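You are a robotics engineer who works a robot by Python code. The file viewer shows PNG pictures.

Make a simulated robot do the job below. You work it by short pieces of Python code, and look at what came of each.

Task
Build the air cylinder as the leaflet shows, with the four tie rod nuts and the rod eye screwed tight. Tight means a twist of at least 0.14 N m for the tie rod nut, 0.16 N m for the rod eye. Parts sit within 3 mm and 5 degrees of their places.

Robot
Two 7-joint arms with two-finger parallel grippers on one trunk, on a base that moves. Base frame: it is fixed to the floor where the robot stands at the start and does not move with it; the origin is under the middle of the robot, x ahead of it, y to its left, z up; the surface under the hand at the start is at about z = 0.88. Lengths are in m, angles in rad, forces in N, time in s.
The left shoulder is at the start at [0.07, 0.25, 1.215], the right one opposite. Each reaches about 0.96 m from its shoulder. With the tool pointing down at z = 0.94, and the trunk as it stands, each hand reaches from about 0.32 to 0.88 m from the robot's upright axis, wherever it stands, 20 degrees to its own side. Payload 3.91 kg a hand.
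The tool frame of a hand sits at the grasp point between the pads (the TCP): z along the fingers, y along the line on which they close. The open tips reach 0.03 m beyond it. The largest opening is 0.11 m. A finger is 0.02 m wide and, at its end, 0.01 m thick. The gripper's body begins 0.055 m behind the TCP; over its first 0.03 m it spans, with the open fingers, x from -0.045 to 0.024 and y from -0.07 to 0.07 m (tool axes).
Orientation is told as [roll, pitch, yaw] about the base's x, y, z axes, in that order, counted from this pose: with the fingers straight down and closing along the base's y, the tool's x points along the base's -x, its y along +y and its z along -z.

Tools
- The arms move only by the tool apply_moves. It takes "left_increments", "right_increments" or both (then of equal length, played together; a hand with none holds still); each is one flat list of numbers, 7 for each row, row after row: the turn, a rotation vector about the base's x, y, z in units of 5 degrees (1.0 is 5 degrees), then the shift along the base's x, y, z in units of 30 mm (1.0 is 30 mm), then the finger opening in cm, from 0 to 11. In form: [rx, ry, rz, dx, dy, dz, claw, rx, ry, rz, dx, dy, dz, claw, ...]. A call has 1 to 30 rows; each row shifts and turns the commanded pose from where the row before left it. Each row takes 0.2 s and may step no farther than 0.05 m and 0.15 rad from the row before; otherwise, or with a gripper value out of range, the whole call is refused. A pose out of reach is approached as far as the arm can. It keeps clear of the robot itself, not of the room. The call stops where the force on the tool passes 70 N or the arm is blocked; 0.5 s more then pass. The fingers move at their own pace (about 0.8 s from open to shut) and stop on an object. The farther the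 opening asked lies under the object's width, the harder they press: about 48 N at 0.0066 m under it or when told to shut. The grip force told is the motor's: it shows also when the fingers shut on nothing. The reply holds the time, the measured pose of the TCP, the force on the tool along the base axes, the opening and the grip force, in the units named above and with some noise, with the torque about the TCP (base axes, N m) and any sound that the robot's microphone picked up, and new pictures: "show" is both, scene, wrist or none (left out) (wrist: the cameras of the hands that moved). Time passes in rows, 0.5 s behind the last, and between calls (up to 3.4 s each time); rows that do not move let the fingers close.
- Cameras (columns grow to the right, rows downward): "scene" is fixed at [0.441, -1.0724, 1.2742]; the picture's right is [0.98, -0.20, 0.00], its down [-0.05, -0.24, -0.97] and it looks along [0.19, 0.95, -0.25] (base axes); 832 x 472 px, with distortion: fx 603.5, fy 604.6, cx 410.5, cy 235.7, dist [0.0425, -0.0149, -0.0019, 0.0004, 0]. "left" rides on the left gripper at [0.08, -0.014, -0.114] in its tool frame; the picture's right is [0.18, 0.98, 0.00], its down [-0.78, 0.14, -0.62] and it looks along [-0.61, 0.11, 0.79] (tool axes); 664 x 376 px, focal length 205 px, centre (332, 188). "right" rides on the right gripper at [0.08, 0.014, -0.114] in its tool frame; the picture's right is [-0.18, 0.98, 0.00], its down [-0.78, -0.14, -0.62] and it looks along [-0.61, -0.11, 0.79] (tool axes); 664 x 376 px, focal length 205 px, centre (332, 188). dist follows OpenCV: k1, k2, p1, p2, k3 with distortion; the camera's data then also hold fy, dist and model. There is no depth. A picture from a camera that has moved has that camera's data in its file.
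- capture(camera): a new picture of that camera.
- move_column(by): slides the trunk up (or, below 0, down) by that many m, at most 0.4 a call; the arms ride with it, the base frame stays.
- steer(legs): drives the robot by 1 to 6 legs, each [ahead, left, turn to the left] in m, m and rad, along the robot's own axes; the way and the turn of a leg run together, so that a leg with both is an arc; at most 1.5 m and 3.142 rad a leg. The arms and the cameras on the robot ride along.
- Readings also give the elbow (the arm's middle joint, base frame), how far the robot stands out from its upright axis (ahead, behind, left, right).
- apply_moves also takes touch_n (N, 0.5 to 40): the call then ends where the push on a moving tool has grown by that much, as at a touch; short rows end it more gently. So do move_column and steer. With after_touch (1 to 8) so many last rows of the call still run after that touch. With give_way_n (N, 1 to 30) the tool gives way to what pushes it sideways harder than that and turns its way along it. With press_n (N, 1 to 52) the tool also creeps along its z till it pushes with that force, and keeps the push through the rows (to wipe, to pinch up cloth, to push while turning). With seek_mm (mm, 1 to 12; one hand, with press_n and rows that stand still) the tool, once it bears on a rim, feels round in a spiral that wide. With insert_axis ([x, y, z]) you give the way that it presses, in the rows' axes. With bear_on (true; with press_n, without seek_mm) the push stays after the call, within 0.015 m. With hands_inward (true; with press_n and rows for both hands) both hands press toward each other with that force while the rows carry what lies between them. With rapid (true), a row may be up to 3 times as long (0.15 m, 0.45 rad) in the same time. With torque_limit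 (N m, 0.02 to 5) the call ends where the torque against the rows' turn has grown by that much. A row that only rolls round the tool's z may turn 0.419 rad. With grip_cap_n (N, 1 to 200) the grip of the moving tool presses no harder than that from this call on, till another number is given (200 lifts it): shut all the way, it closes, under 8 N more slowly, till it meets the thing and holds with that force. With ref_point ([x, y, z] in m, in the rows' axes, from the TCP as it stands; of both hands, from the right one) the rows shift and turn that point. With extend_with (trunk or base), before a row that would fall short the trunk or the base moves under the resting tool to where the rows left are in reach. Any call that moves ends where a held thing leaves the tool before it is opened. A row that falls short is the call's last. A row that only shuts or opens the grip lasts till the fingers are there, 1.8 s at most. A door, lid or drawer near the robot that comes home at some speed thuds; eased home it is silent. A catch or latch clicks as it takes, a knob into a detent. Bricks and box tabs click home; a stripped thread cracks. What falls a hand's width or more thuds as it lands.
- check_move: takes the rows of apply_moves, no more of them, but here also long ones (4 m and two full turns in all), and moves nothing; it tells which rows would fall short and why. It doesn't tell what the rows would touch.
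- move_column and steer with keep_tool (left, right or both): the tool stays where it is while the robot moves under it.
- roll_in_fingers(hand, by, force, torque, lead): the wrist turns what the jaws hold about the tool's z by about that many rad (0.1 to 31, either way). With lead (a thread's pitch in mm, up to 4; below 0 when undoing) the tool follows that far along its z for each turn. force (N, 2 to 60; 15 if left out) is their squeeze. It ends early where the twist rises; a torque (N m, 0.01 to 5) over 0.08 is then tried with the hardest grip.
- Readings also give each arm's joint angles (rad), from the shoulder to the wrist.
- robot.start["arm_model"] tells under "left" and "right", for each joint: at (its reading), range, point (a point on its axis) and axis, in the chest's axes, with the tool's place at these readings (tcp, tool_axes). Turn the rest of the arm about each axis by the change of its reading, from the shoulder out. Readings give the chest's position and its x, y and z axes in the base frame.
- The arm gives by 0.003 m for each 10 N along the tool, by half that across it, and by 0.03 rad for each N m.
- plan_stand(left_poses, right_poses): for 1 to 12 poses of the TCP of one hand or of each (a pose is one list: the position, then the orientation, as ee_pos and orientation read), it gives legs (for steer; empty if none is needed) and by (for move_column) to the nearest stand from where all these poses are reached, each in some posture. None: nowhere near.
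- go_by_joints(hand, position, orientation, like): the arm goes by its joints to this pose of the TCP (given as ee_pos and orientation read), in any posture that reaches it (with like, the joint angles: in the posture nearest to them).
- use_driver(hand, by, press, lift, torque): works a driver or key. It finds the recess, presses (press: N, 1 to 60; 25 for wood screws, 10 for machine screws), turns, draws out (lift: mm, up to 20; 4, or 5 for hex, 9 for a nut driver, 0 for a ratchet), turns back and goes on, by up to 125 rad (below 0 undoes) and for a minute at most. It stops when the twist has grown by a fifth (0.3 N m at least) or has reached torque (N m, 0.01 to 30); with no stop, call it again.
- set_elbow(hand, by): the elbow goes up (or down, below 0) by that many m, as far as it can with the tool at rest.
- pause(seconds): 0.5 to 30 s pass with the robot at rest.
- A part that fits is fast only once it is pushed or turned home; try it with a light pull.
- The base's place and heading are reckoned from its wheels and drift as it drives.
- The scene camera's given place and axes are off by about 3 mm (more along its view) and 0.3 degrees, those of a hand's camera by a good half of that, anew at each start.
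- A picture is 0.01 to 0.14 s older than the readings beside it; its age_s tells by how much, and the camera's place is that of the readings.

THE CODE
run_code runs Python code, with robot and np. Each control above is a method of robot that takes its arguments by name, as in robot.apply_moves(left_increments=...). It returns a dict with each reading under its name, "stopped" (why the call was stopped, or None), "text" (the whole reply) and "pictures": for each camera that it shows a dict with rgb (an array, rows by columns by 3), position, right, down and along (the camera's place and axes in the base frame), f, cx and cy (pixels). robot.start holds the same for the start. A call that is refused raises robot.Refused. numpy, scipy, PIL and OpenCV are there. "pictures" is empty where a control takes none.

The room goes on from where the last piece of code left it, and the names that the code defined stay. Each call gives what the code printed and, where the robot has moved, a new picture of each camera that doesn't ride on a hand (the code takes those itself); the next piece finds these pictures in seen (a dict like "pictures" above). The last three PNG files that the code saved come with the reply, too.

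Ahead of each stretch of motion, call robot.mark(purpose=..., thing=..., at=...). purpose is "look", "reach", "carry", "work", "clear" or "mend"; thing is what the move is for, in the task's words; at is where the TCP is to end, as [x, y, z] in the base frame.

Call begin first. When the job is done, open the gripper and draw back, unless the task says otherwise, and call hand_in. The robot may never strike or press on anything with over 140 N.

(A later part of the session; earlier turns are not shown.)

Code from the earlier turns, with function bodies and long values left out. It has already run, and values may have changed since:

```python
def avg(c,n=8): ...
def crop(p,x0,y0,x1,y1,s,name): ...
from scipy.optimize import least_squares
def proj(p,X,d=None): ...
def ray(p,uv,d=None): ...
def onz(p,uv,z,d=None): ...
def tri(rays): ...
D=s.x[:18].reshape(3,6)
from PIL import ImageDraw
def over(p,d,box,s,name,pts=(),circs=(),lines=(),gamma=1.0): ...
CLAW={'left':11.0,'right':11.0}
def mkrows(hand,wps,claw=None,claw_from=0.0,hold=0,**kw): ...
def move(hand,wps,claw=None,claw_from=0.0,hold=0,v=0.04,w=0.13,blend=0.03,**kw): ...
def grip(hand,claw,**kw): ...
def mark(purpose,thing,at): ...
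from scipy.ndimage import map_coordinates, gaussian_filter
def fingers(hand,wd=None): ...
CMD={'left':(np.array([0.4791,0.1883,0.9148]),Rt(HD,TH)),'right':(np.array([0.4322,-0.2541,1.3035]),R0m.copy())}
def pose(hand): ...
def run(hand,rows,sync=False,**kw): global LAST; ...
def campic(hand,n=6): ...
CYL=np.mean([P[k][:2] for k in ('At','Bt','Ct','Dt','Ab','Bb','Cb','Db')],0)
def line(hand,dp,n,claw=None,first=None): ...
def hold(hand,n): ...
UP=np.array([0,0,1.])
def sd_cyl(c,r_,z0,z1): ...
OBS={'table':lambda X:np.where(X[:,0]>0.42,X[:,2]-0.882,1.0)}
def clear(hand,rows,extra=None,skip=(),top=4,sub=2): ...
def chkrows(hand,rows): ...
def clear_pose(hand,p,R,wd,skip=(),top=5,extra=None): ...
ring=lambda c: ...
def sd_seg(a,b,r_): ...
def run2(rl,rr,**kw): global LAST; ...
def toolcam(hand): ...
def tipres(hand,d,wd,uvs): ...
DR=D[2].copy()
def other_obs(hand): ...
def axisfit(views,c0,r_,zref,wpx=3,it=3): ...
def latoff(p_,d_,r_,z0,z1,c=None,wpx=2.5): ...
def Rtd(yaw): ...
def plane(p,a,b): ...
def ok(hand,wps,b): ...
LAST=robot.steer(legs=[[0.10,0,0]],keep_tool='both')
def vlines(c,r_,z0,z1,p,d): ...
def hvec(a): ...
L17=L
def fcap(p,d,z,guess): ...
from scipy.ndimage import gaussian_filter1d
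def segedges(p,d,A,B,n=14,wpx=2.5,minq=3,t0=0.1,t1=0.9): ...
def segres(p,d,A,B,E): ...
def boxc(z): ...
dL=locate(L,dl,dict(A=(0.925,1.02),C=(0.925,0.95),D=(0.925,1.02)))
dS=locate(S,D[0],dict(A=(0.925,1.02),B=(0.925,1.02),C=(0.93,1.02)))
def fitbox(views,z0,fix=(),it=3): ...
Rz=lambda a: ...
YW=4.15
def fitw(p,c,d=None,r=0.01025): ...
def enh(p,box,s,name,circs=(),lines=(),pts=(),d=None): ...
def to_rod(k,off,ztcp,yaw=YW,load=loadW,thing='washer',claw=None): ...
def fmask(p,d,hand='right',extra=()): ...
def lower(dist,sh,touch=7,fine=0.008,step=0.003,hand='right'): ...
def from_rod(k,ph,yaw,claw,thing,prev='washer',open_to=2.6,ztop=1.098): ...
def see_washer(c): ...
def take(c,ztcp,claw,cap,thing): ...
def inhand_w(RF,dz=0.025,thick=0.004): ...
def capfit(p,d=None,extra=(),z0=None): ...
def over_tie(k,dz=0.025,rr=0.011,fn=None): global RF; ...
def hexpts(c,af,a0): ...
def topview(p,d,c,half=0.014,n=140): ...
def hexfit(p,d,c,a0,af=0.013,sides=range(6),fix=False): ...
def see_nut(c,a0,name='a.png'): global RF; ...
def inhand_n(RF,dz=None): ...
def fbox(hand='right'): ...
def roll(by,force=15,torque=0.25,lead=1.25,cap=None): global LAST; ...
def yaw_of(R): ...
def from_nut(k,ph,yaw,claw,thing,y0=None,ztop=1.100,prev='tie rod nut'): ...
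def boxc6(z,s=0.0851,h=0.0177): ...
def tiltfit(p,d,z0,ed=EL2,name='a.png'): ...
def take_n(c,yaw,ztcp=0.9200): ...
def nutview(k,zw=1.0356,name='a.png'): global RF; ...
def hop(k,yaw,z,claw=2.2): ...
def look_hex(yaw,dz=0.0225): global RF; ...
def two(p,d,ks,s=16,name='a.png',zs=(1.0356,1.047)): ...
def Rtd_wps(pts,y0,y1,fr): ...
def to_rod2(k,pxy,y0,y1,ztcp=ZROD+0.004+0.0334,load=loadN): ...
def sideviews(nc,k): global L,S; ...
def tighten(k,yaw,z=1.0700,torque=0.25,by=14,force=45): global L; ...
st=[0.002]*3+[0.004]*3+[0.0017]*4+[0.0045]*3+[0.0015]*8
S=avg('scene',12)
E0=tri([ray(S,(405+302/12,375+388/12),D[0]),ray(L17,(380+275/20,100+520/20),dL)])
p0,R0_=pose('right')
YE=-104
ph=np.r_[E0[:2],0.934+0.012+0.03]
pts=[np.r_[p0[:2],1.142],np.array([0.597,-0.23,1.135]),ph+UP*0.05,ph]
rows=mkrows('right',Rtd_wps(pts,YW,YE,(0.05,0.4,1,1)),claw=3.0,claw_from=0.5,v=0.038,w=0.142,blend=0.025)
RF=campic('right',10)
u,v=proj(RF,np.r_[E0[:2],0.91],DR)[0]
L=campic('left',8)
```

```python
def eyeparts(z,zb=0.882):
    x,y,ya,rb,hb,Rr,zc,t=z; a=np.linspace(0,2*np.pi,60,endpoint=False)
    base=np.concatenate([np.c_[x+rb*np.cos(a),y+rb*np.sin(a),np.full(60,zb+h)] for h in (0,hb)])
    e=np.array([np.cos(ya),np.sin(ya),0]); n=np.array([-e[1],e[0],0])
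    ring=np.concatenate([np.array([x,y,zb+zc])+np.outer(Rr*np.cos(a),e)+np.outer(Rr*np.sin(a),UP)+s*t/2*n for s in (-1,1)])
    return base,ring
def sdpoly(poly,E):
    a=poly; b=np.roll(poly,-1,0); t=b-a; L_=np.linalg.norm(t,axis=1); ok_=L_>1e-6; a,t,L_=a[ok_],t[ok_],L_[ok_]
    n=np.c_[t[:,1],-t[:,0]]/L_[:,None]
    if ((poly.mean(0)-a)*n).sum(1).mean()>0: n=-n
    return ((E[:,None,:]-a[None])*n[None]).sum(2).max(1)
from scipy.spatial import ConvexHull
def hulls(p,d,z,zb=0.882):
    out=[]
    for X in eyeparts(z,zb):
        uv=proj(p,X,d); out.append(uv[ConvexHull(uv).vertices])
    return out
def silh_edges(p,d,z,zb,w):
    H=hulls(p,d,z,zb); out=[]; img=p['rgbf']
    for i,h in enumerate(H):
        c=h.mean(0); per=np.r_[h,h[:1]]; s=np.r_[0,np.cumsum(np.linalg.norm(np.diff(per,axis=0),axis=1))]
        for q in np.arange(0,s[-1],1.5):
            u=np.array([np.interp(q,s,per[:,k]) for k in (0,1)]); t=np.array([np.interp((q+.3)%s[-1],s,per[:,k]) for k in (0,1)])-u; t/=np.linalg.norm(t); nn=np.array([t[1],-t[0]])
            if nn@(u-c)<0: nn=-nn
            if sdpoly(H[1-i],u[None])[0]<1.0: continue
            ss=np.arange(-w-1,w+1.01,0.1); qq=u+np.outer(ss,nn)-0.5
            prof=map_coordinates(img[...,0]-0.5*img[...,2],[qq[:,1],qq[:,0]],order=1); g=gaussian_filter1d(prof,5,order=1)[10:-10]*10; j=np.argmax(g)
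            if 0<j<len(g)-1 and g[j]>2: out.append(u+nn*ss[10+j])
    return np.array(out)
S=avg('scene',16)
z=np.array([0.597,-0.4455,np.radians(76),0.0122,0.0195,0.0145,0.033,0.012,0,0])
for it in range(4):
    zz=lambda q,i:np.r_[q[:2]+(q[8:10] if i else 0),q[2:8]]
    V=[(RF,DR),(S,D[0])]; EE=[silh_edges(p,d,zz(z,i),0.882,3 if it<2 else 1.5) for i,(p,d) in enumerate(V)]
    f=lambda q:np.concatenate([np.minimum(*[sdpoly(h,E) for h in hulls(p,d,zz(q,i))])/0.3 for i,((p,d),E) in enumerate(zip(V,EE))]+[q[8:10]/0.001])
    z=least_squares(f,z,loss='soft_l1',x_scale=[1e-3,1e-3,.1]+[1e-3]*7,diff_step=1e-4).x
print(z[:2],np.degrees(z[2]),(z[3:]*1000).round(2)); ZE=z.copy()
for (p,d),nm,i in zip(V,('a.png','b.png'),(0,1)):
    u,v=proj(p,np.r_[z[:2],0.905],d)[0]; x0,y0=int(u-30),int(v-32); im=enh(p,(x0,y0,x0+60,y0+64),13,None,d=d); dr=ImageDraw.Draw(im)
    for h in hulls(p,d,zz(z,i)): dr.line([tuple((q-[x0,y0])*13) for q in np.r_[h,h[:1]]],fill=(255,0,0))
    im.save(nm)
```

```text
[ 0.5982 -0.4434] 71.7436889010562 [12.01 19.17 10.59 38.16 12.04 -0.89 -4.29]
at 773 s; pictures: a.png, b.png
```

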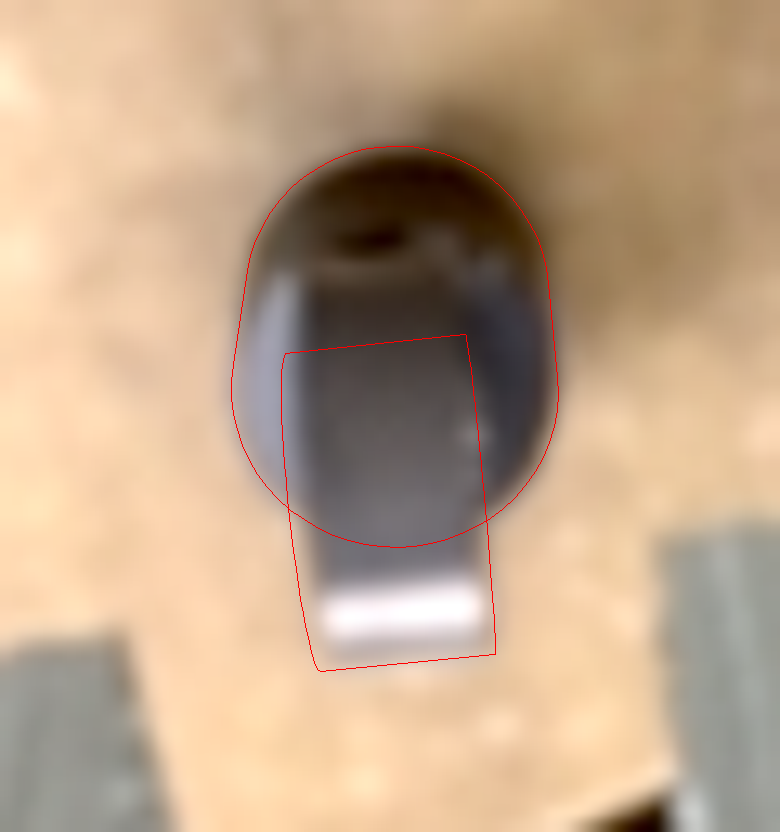

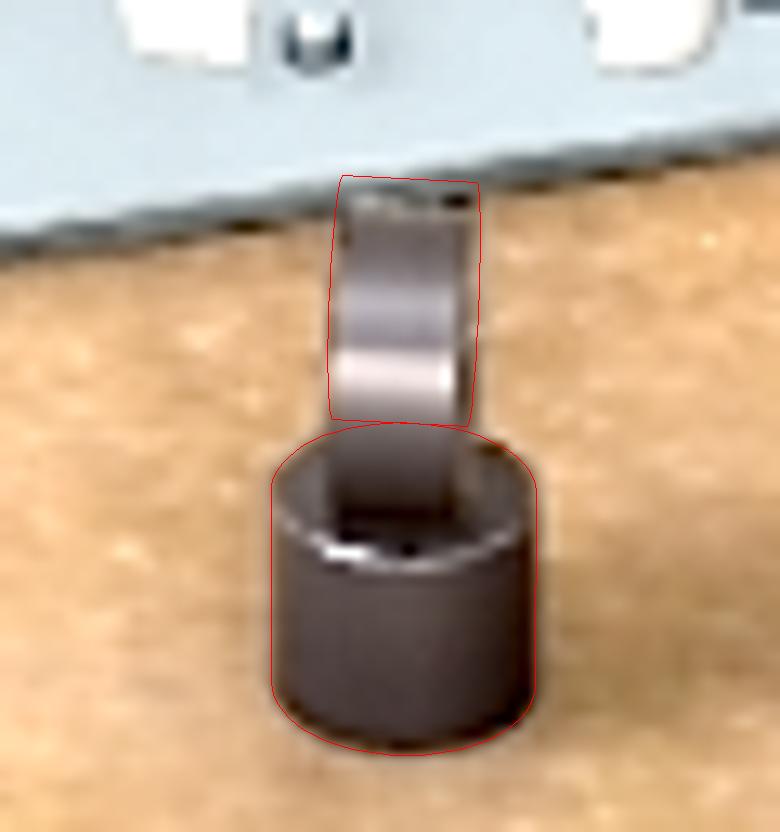

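```python
YE=-108; p0,_=pose('right'); pg=np.array([0.5978,-0.4450,0.9340]); mark('reach','rod eye',pg)
move('right',[(np.r_[pg[:2],p0[2]-0.012],Rtd(YE)),(pg,None)],v=0.018,blend=0.006,claw=2.2)
grip('right',0.0,grip_cap_n=48)
RF=campic('right',10); RE1=RF; S=avg('scene',12); p0,R0_=pose('right')
def eyeover(p,d,z,zb,name,s=13,half=30,dz=0.023):
    u,v=proj(p,np.r_[z[:2],zb+dz],d)[0]; x0,y0=int(u-half),int(v-half-2); im=enh(p,(x0,y0,x0+2*half,y0+2*half+4),s,None,d=d); dr=ImageDraw.Draw(im)
    for h in hulls(p,d,z,zb): dr.line([tuple((q-[x0,y0])*s) for q in np.r_[h,h[:1]]],fill=(255,0,0))
    im.save(name)
EYE=lambda xy,ya:np.r_[xy,ya,0.0118,0.019,0.014,0.0325,0.011]
eyeover(RF,DR,EYE(p0[:2],np.radians(YE+180)),0.882,'a.png'); eyeover(S,D[0],EYE(p0[:2],np.radians(YE+180)),0.882,'b.png')
```

```text
t=774.1 stop=None right p=[ 0.5974 -0.4464  0.9343] o=[ 0.    -0.002 -1.886] F=[0.5, -0.2, 0.0] T=[0.0, 0.01, 0.0] w=0.0221 gf=0.1 q=[ 1.4   1.33 -1.61  1.92 -1.68  1.4  -0.65] el=[ 0.28 -0.63  1.19]
   > right joints allow a turn about the tool's z of: [3.665, -2.269]
   cmd [ 0.5978 -0.445   0.934 ] cam-cmd [ 0.   0.5 -0.3] [-2.  3. -3.] read-cmd [-0.4 -1.4  0.3] [-2.  1. -1.]
t=774.7 stop=None right p=[ 0.5977 -0.4461  0.9343] o=[-0.002 -0.002 -1.886] F=[0.8, -0.8, 0.4] T=[-0.02, -0.06, 0.0] w=0.0117 gf=47.8 q=[ 1.4   1.33 -1.61  1.92 -1.68  1.4  -0.65] el=[ 0.28 -0.63  1.19]
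   > right joints allow a turn about the tool's z of: [3.665, -2.269]
   cmd [ 0.5978 -0.445   0.934 ] cam-cmd [ 0.3  0.9 -0.2] [-1.  3. -2.] read-cmd [-0.1 -1.1  0.3] [-1.  3. -1.]
at 775 s; pictures: scene, a.png, b.png
```

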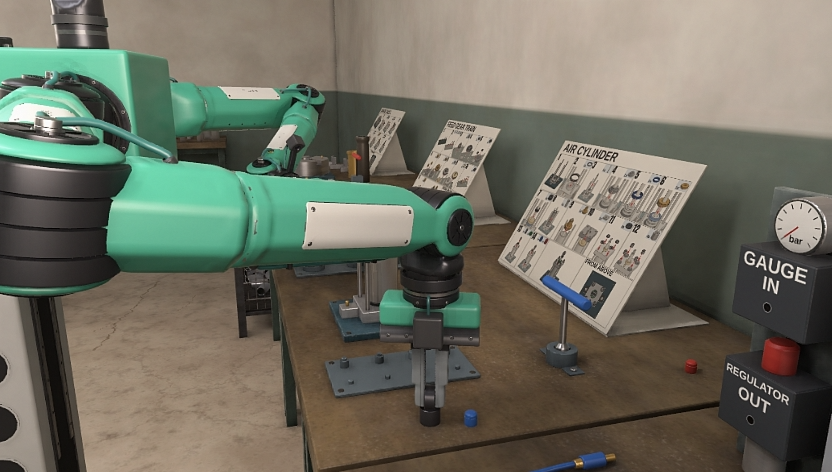

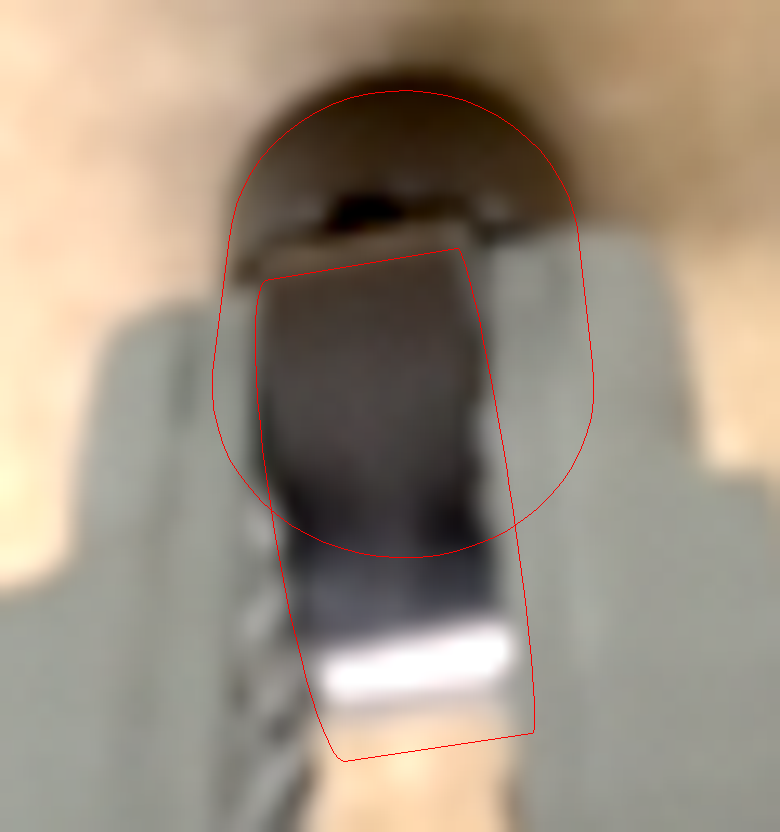

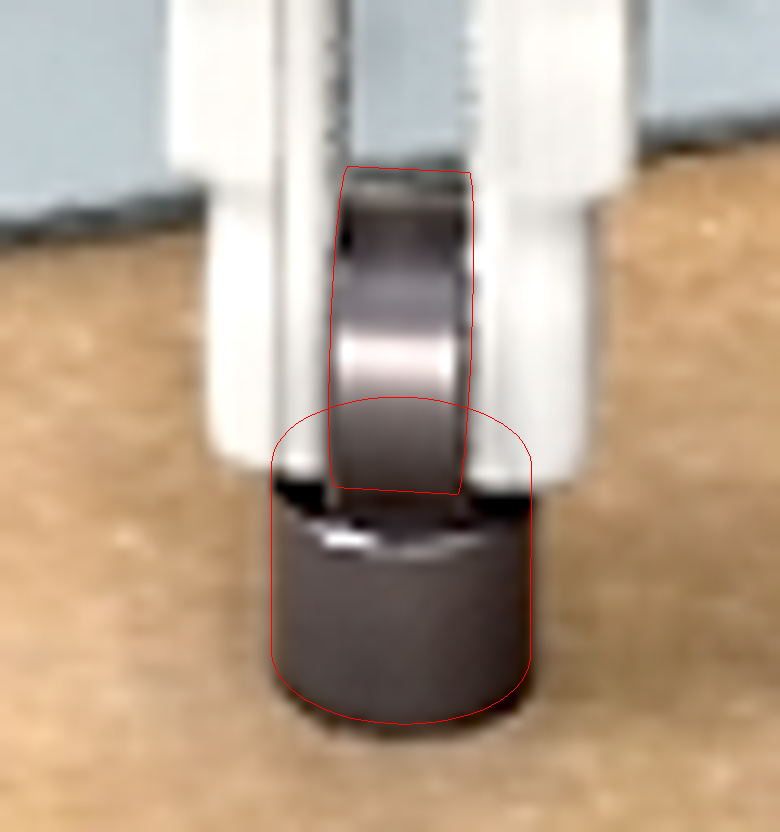

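```python
OBS.pop('eye')
loadE=np.array([[0.001+0.012*np.cos(a),0.012*np.sin(a),z] for a in np.linspace(0,6.28,20) for z in (0.033,0.052)])
offE=np.array([0.0010,0.0002,0]); Y1=48
p0,_=pose('right'); pt=np.r_[CYL+[-0.0015,0.0004],1.1415]-Rtd(Y1)@offE
pts=[p0+UP*0.04,np.array([0.60,-0.33,1.10]),np.array([0.595,-0.19,1.165]),pt+UP*0.022,pt]
rows=mkrows('right',Rtd_wps(pts,YE,Y1,(0.05,0.45,0.85,1,1)),v=0.036,w=0.142,blend=0.022); clear('right',rows,extra=loadE,skip=('table',)); chkrows('right',rows)
mark('carry','rod eye',pt); run('right',rows)
L=campic('left',10); S=avg('scene',16); RF=campic('right',10); p0,R0_=pose('right'); ec=p0+R0_@offE
def eyemeas(ec,zb):
    out=[]
    for p,d in ((L,dL),(S,dS)):
        a=latoff(p,d,0.012,zb+0.003,zb+0.013,c=ec[:2],wpx=3); b=latoff(p,d,0.007,1.048,1.066,c=ec[:2],wpx=3); print('eye',a,'rod',b); out.append(a[0]-b[0])
    return out
print(eyemeas(ec,p0[2]-0.052))
over(L,dL,(315,25,375,115),11,'b.png',lines=vlines(ec,0.012,p0[2]-0.052,p0[2]-0.033,L,dL)+vlines(ec,0.007,1.045,1.0695,L,dL))
over(S,dS,(360,175,405,235),16,'c.png',lines=vlines(ec,0.012,p0[2]-0.052,p0[2]-0.033,S,dS)+vlines(ec,0.007,1.045,1.0695,S,dS))
u,v=proj(RF,ec-UP*0.05,DR)[0]; enh(RF,(u-30,v-50,u+30,v+25),12,'a.png',circs=[(ec-UP*0.052,0.012),(np.r_[ec[:2],1.0445],0.0167)],lines=vlines(ec,0.007,1.045,1.0695,RF,DR))
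```

```text
clearance: [(('load', 'rod'), np.float64(6.6), 21), (('tip', 'rod'), np.float64(27.5), 21), (('load', 'wiper'), np.float64(45.0), 21), (('load', 'tieC'), np.float64(47.6), 21)] of 22
every row is in reach
t=780.2 stop=None right p=[ 0.5946 -0.1168  1.1413] o=[ 0.008 -0.002  0.831] F=[0.1, 0.5, -0.8] T=[0.01, -0.01, 0.0] w=0.0117 gf=48.3 q=[ 1.7   0.63 -1.39  1.97 -1.37  1.76 -2.6 ] el=[ 0.5  -0.47  1.26]
   > right joints allow a turn about the tool's z of: [6.109, -0.349]
   cmd [ 0.5938 -0.116   1.1415] cam-cmd [ 1.  0. -1.] [ 8.  5. -8.] read-cmd [ 0.8 -0.8 -0.2] [ 7.  5. -7.]
eye (np.float64(-2.59), np.float64(23.62), 9) rod (np.float64(-2.56), np.float64(14.53), 16)
numpy/_core/fromnumeric.py:3860: RuntimeWarning: Mean of empty slice.
  return _methods._mean(a, axis=axis, dtype=dtype,
numpy/_core/_methods.py:144: RuntimeWarning: invalid value encountered in scalar divide
  ret = ret.dtype.type(ret / rcount)
eye (np.float64(0.64), np.float64(24.64), 16) rod (np.float64(nan), np.float64(nan), 8)
[np.float64(-0.029999999999999805), np.float64(nan)]
at 780 s; pictures: scene, b.png, c.png, a.png
```

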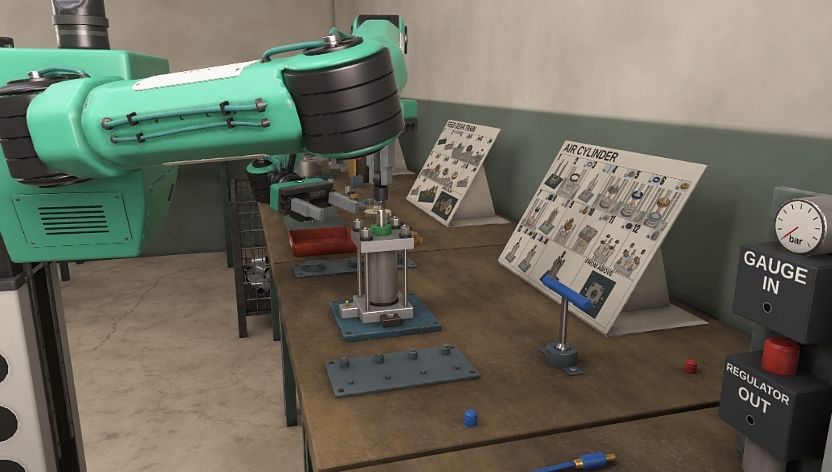

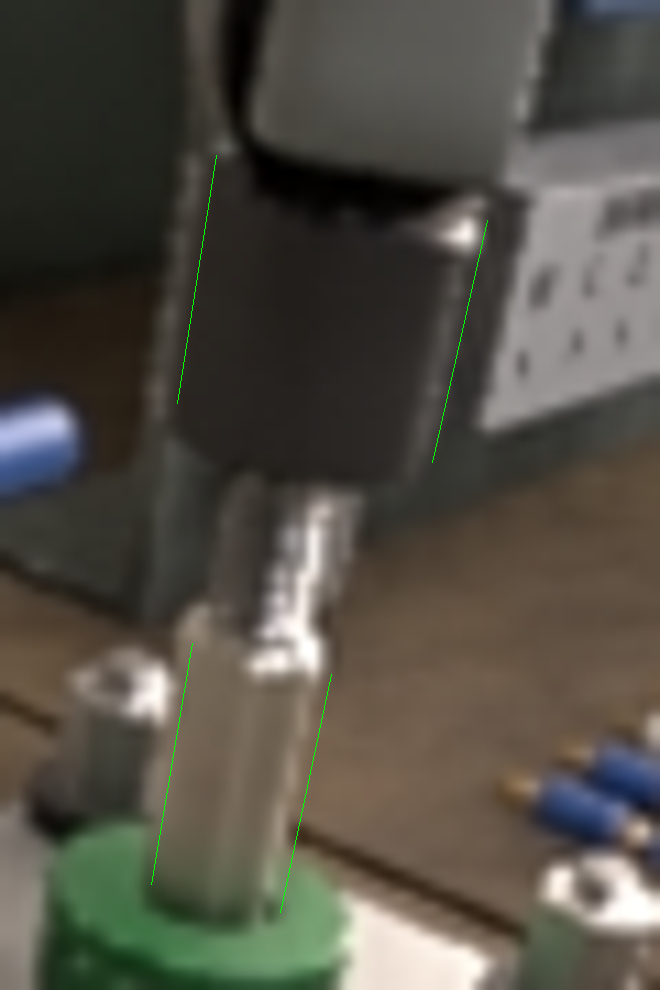

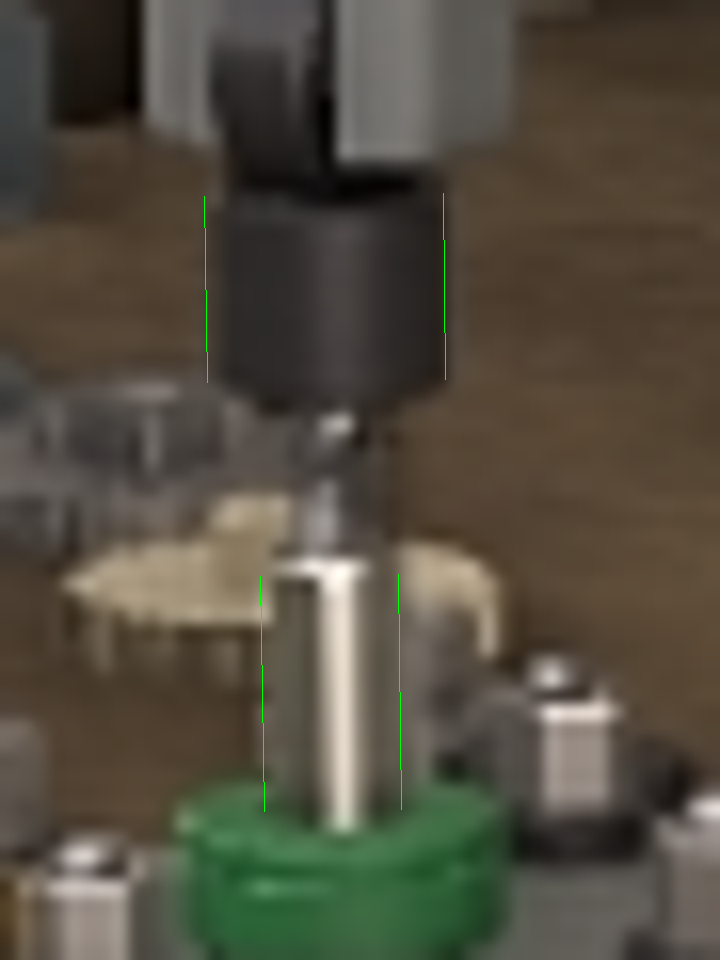

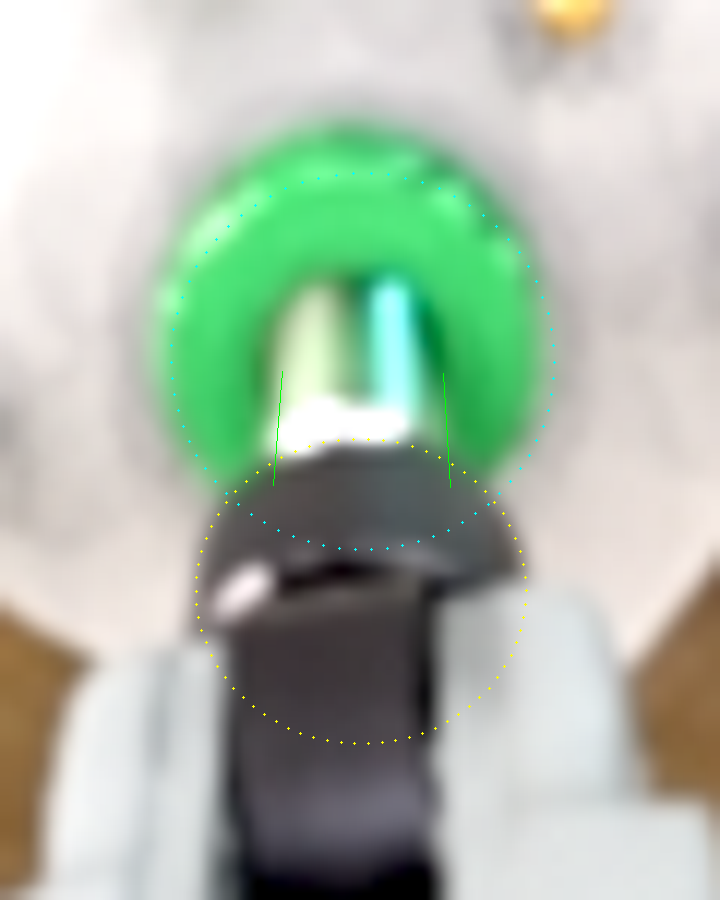

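```python
p0,_=pose('right'); mark('carry','rod eye',p0+np.array([0.0004,-0.0002,-0.014]))
lower(0.020,[0.0004,-0.0002],touch=3,fine=0.020)
r=robot.pause(seconds=0.5); print(r['right_ft_force'],r['right_torque'])
def eyepics():
    global L,S
    L=campic('left',12); S=avg('scene',16)
    over(L,dL,(315,35,375,115),12,'b.png',circs=[(np.r_[CYL,1.0695],0.012),(np.r_[CYL,1.0695],0.007)],gamma=0.7)
    over(S,dS,(360,180,405,235),17,'c.png',circs=[(np.r_[CYL,1.0695],0.012)],gamma=0.7)
eyepics(); LE0,SE0=L,S
```

```text
t=782.5 stop=stopped in row 9 (right hand): the force on the tool changed by as much as was asked; the commanded pose now lies on the row's line, as far along as the tool got right p=[ 0.5939 -0.1164  1.1309] o=[ 0.008 -0.002  0.831] F=[-0.7, -0.1, -1.6] T=[-0.1, 0.04, -0.01] w=0.0117 gf=48.3 q=[ 1.68  0.63 -1.39  1.98 -1.39  1.75 -2.6 ] el=[ 0.5  -0.47  1.25]
   > right joints allow a turn about the tool's z of: [6.109, -0.349]
   > stopped in row 9 (right hand): the force on the tool changed by as much as was asked; the commanded pose now lies on the row's line, as far along as the tool got
   cmd [ 0.5942 -0.1162  1.1215] cam-cmd [1.1 0.1 9.5] [ 7.  5. -5.] read-cmd [-0.3 -0.2  9.4] [ 7.  5. -7.]
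   resynced [ 0.5946 -0.1162  1.1309]
   went down 10.6 mm; cmd [ 0.5942 -0.1162  1.1309]
[0.3, 0.8, -0.8] [-0.03, 0.02, 0.0]
at 783 s; pictures: scene, b.png, c.png
```

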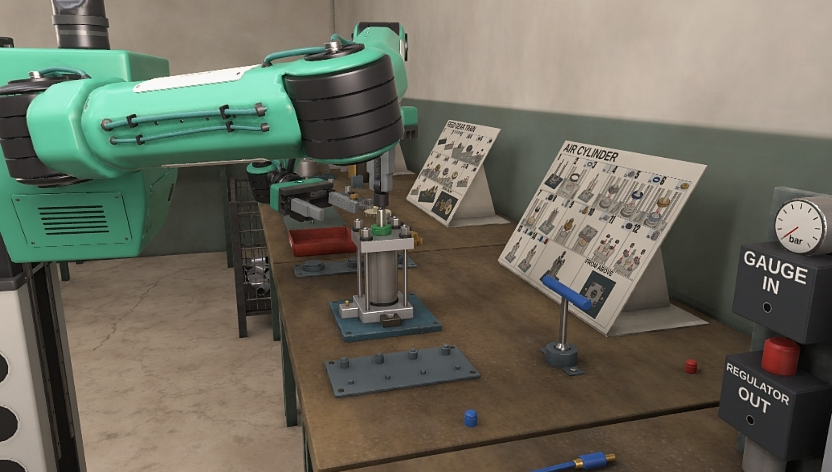

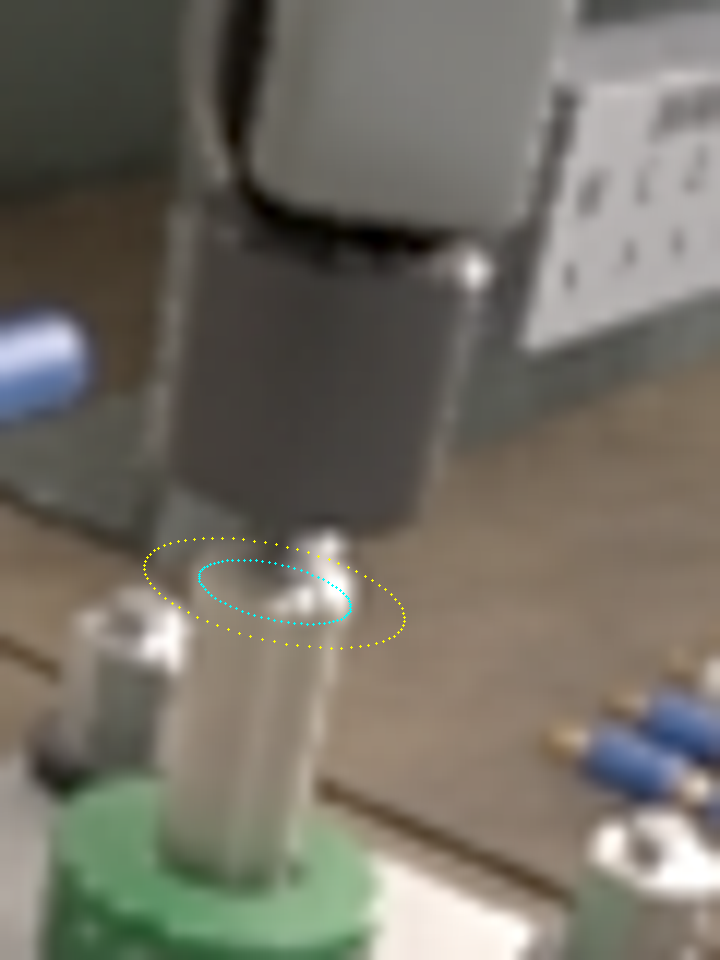

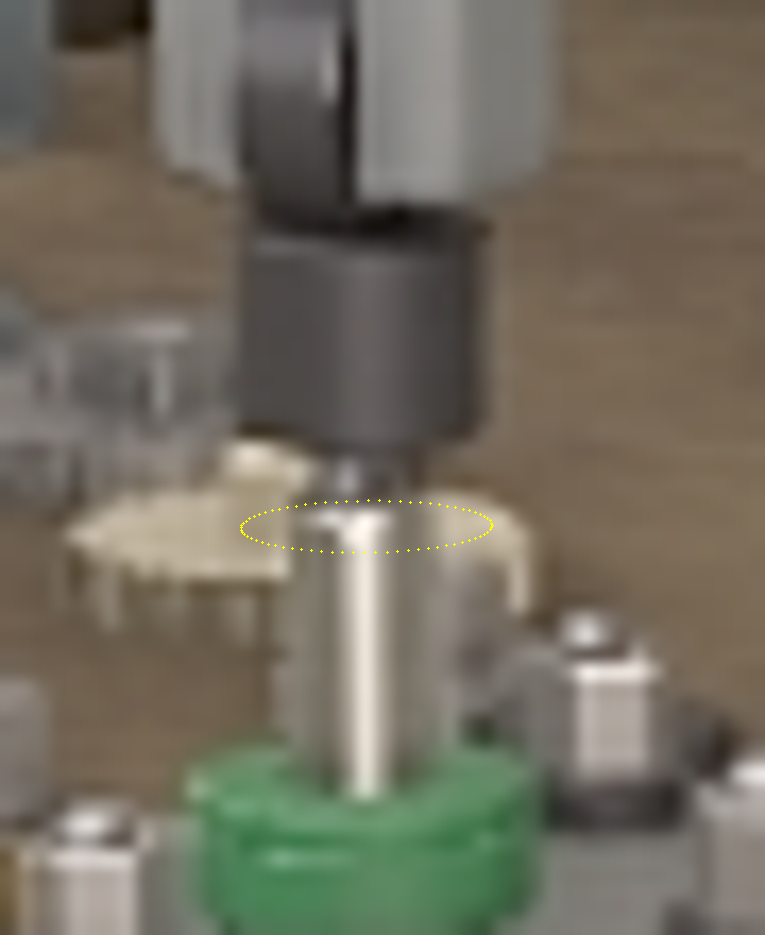

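```python
def turn(deg,off_t,press=3,tl=0.2,step=0.40,**kw):
    p0,R0_=pose('right'); n=int(np.ceil(abs(np.radians(deg))/step)); rows=np.array([[0,0,-deg/n/5,0,0,0,CLAW['right']]]*n)
    if press: kw['press_n']=press
    if tl: kw['torque_limit']=tl
    o=R0_@np.array(off_t)
    if np.linalg.norm(o)>1e-4: kw['ref_point']=[float(x) for x in o]
    run('right',rows,sync=True,**kw)
def eyegap():
    eyepics(); out=[]
    img=S['rgbf'].mean(2)
    for col in (375.0,376.0):
        pr=map_coordinates(img,[np.arange(200,213,0.1)-0.5,np.full(130,col-0.5)],order=1); g=np.gradient(gaussian_filter1d(pr,4)); out.append(200+0.1*np.argmax(g[20:110])+2)
    print('eye bottom row',np.round(out,2))
eyegap()
p0,_=pose('right'); mark('work','rod eye',p0-UP*0.0013)
turn(318,offE)
eyegap()
```

```text
eye bottom row [206.  206.1]
t=786.7 stop=None right p=[ 0.5941 -0.1165  1.1302] o=[ 0.002 -0.001  1.573] F=[0.8, -0.5, 3.0] T=[-0.04, 0.02, -0.01] w=0.0117 gf=48.3 q=[ 1.9   0.64 -1.66  1.98 -1.29  1.57  2.91] el=[ 0.49 -0.47  1.32]
   > right joints allow a turn about the tool's z of: [0.175, -5.934]
   cmd [ 0.5942 -0.1162  1.1309] cam-cmd [-0.3 -0.1 -2. ] [ 2. -0.  0.] read-cmd [-0.1 -0.3 -0.7] [1. 2. 2.]
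   resynced [ 0.594  -0.1164  1.1296]
eye bottom row [207. 207.]
at 787 s; pictures: scene, b.png, c.png
```

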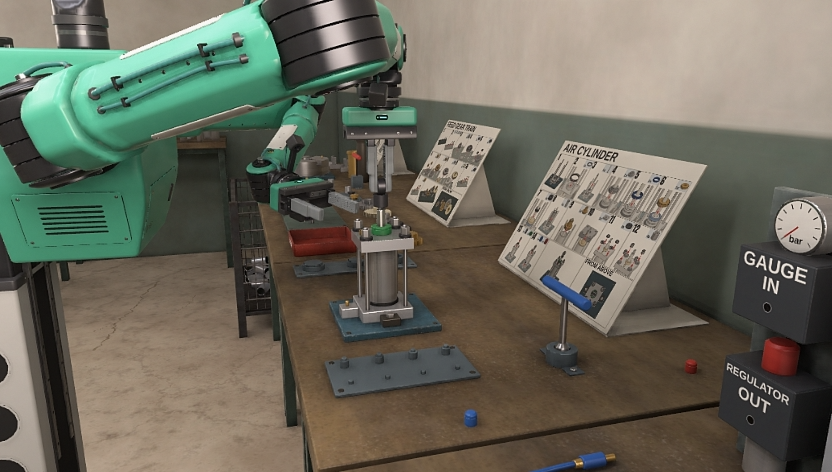

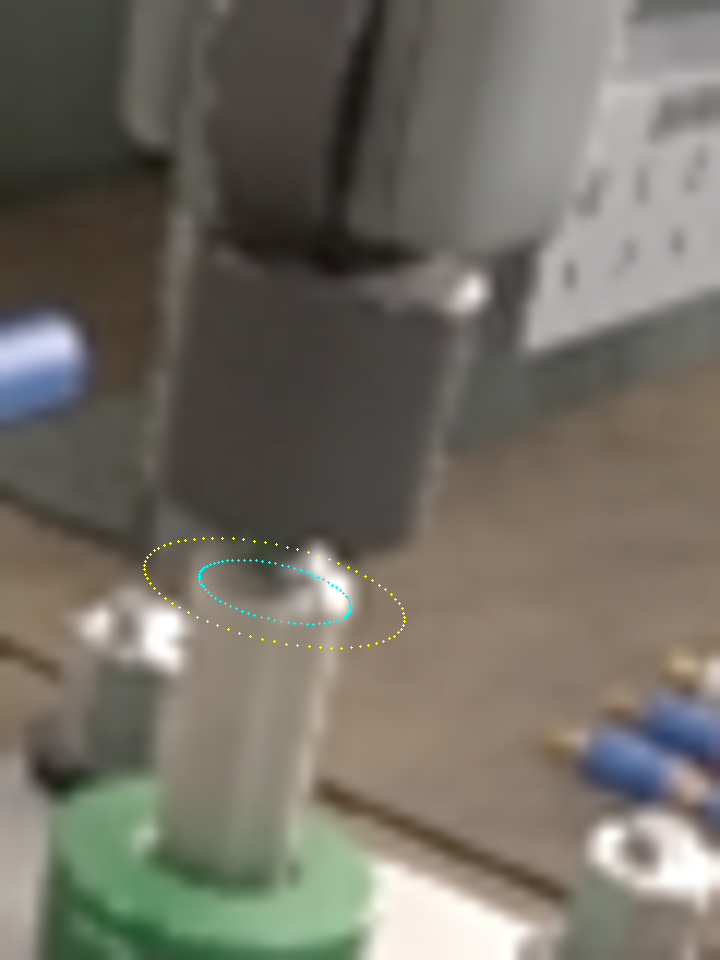

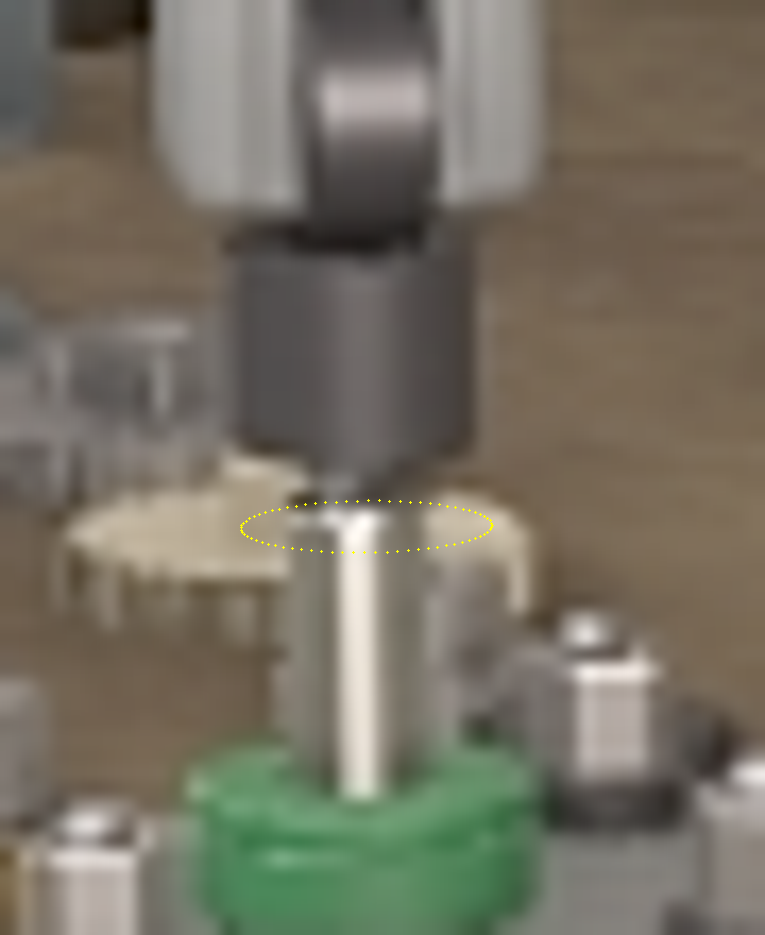

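```python
def regrip(back=180,shift=(0,0,0)):
    n=int(np.ceil(np.radians(back)/0.40))
    rows=[[0,0,0,*(np.array(shift)/0.03),3.6],[0,0,0,0,0,0,3.6]]+[[0,0,back/n/5,0,0,0,3.6]]*n+[[0,0,0,0,0,0,0.0]]
    run('right',np.array(rows,float))
p0,R0_=pose('right'); mark('work','rod eye',p0-UP*0.004)
sh=R0_@np.array([0.0008,0,0])+UP*0.001
regrip(180,sh)
turn(180,(0,0,0))
eyegap()
```

```text
t=789.5 stop=None right p=[ 0.5941 -0.117   1.1304] o=[ 0.004 -0.004 -1.567] F=[-0.2, 0.1, 0.5] T=[-0.04, 0.09, 0.02] w=0.0115 gf=48.5 q=[ 1.72  0.63 -1.44  1.99 -1.38  1.72 -0.2 ] el=[ 0.5  -0.47  1.26]
   > right joints allow a turn about the tool's z of: [3.316, -2.793]
   cmd [ 0.594  -0.1172  1.1306] cam-cmd [ 1.   0.2 -0.7] [-4.  0.  3.] read-cmd [ 0.1  0.2 -0.2] [-3. -3.  2.]
t=791.7 stop=None right p=[ 0.5942 -0.116   1.1291] o=[-0.002 -0.005  1.569] F=[0.3, 1.5, 3.0] T=[0.22, -0.12, 0.03] w=0.0116 gf=47.9 q=[ 1.85  0.64 -1.59  1.99 -1.31  1.61  2.92] el=[ 0.49 -0.47  1.3 ]
   > right joints allow a turn about the tool's z of: [0.175, -5.934]
   cmd [ 0.594  -0.1172  1.1306] cam-cmd [ 0.7  2.4 -1.9] [ 5.  1. -1.] read-cmd [ 0.2  1.2 -1.5] [ 4. -3. -3.]
   resynced [ 0.5945 -0.1154  1.1289]
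eye bottom row [207.1 207.9]
at 792 s; pictures: scene, b.png, c.png
```

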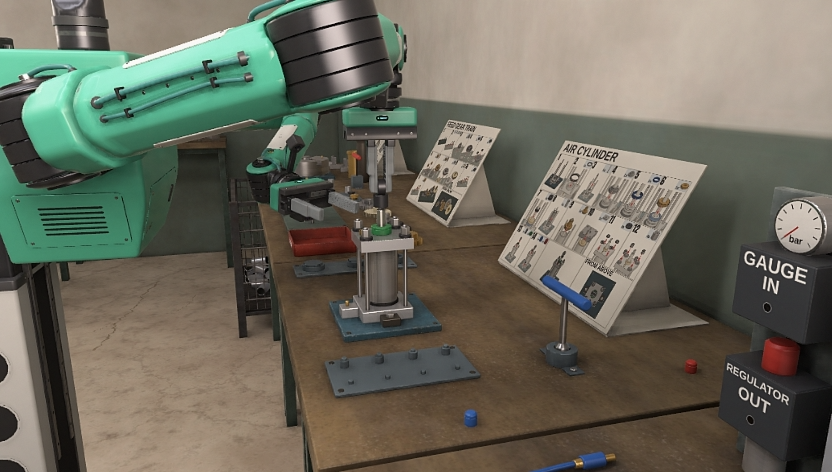

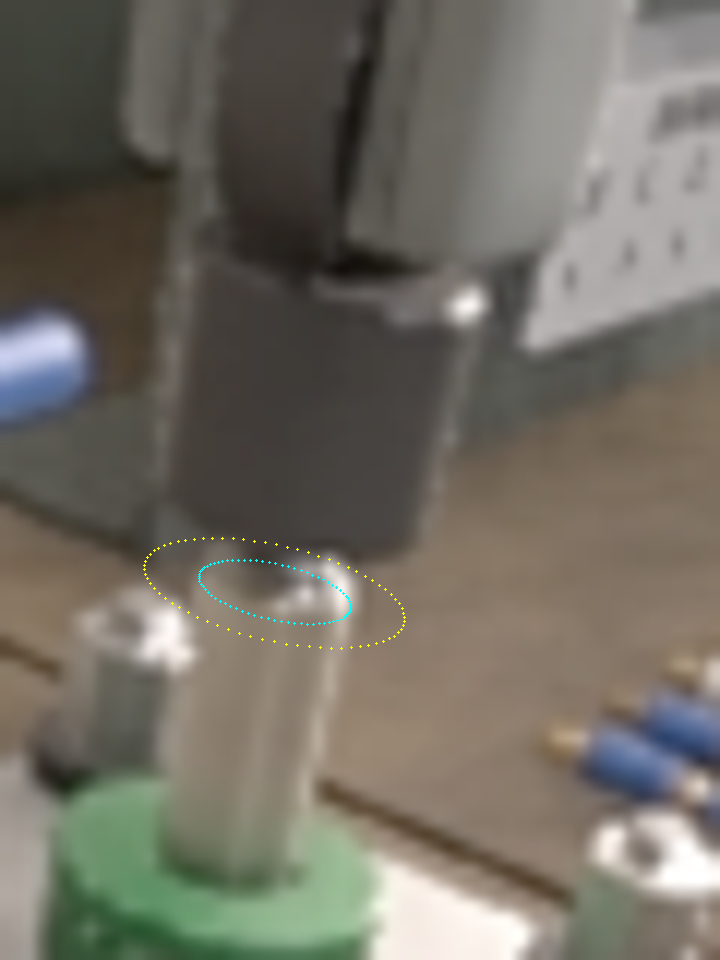

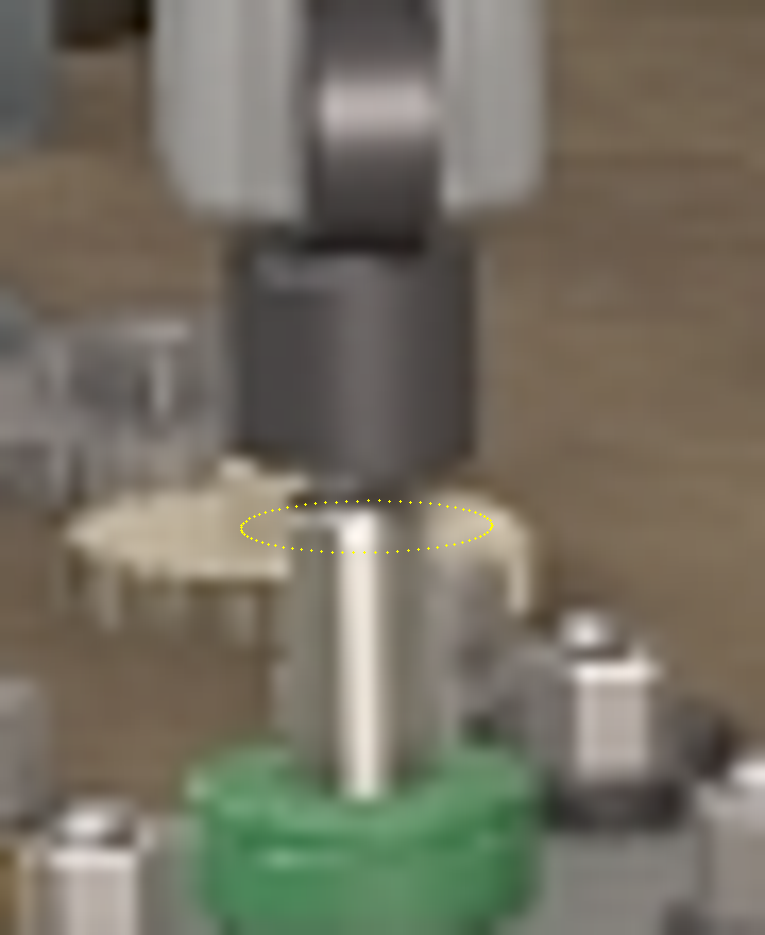

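```python
for i in range(4):
    regrip(180,(0,0,0.0014))
    turn(180,(0,0,0))
    if LAST['stopped']: break
eyegap()
```

```text
t=794.6 stop=None right p=[ 0.5948 -0.1167  1.1293] o=[ 0.002 -0.002 -1.567] F=[1.0, 0.1, -0.1] T=[0.01, -0.01, 0.01] w=0.0116 gf=48.0 q=[ 1.67  0.63 -1.39  1.99 -1.4   1.76 -0.19] el=[ 0.5  -0.47  1.25]
   > right joints allow a turn about the tool's z of: [3.665, -2.793]
   cmd [ 0.5945 -0.1154  1.1303] cam-cmd [ 0.6 -1.3 -2.2] [ 6. -1.  4.] read-cmd [ 0.3 -1.3 -1. ] [ 4. -2.  5.]
t=796.9 stop=None right p=[ 0.594  -0.117   1.1298] o=[ 0.002 -0.005  1.571] F=[-0.1, 0.7, 2.9] T=[0.12, -0.01, 0.02] w=0.0116 gf=48.3 q=[ 1.78  0.64 -1.52  1.99 -1.34  1.66  2.93] el=[ 0.49 -0.47  1.28]
   > right joints allow a turn about the tool's z of: [0.0, -5.934]
   cmd [ 0.5945 -0.1154  1.1303] cam-cmd [ 0.1 -0.3 -2.3] [0. 2. 1.] read-cmd [-0.5 -1.6 -0.5] [-1.  2.  1.]
   resynced [ 0.5943 -0.1163  1.1289]
t=799.8 stop=None right p=[ 0.5945 -0.118   1.1294] o=[ 0.003 -0.006 -1.571] F=[-0.8, -0.3, 1.0] T=[0.0, 0.07, -0.01] w=0.0116 gf=48.5 q=[ 1.7   0.63 -1.41  1.99 -1.39  1.74 -0.19] el=[ 0.5  -0.47  1.25]
   > right joints allow a turn about the tool's z of: [3.316, -2.793]
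   cmd [ 0.5943 -0.1163  1.1303] cam-cmd [ 1.3  0.1 -0.7] [-2. -2. -1.] read-cmd [ 0.2 -1.7 -0.9] [-0. -1. -0.]
t=802.0 stop=None right p=[ 0.5943 -0.1159  1.1289] o=[ 0.002 -0.01   1.567] F=[-1.0, 3.7, 3.3] T=[0.21, -0.15, -0.01] w=0.0116 gf=48.2 q=[ 1.81  0.64 -1.56  1.98 -1.33  1.63  2.92] el=[ 0.49 -0.48  1.29]
   > right joints allow a turn about the tool's z of: [0.0, -5.934]
   cmd [ 0.5943 -0.1163  1.1303] cam-cmd [ 0.4  0.7 -3.2] [ 6.  2. -4.] read-cmd [ 0.   0.4 -1.4] [ 4.  0. -4.]
   resynced [ 0.5945 -0.1158  1.128 ]
t=805.0 stop=None right p=[ 0.5938 -0.1178  1.128 ] o=[ 0.002 -0.005 -1.566] F=[-1.8, -0.1, 0.2] T=[0.04, 0.09, -0.03] w=0.0116 gf=47.7 q=[ 1.66  0.62 -1.36  1.99 -1.41  1.78 -0.19] el=[ 0.5  -0.47  1.24]
   > right joints allow a turn about the tool's z of: [3.142, -2.793]
   cmd [ 0.5945 -0.1158  1.1294] cam-cmd [ 0.1 -1.8 -1.5] [4. 1. 6.] read-cmd [-0.7 -2.  -1.4] [6. 1. 8.]
t=807.3 stop=None right p=[ 0.594  -0.1161  1.1274] o=[ 0.003 -0.01   1.568] F=[-0.7, 3.1, 4.7] T=[0.23, -0.06, 0.06] w=0.0116 gf=48.3 q=[ 1.76  0.64 -1.5   1.98 -1.35  1.67  2.93] el=[ 0.49 -0.47  1.27]
   > right joints allow a turn about the tool's z of: [0.0, -5.934]
   cmd [ 0.5945 -0.1158  1.1294] cam-cmd [-0.3 -0.  -3.1] [-1. -1.  1.] read-cmd [-0.5 -0.3 -2. ] [-1.  0.  1.]
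   resynced [ 0.5941 -0.116   1.1268]
t=810.2 stop=None right p=[ 0.5943 -0.1199  1.1277] o=[ 0.003 -0.003 -1.572] F=[-0.4, -0.3, 1.1] T=[-0.01, -0.04, 0.01] w=0.0116 gf=47.8 q=[ 1.68  0.63 -1.38  1.98 -1.4   1.77 -0.19] el=[ 0.5  -0.47  1.25]
   > right joints allow a turn about the tool's z of: [3.665, -2.793]
   cmd [ 0.5941 -0.116   1.1282] cam-cmd [ 0.4 -1.8 -0.2] [3. 1. 4.] read-cmd [ 0.2 -3.9 -0.5] [ 7. -1.  2.]
t=812.6 stop=None right p=[ 0.594  -0.1161  1.1265] o=[ 0.001 -0.009  1.565] F=[-0.1, 2.0, 2.4] T=[0.29, -0.03, 0.04] w=0.0116 gf=48.1 q=[ 1.79  0.64 -1.52  1.98 -1.34  1.66  2.93] el=[ 0.49 -0.47  1.28]
   > right joints allow a turn about the tool's z of: [0.0, -5.934]
   cmd [ 0.5941 -0.116   1.1282] cam-cmd [ 1.1 -0.2 -1.9] [-1. -1. -5.] read-cmd [-0.1 -0.1 -1.7] [-1. -1. -3.]
   resynced [ 0.5946 -0.1161  1.1264]
eye bottom row [209.  209.2]
at 813 s; pictures: scene, b.png, c.png
```

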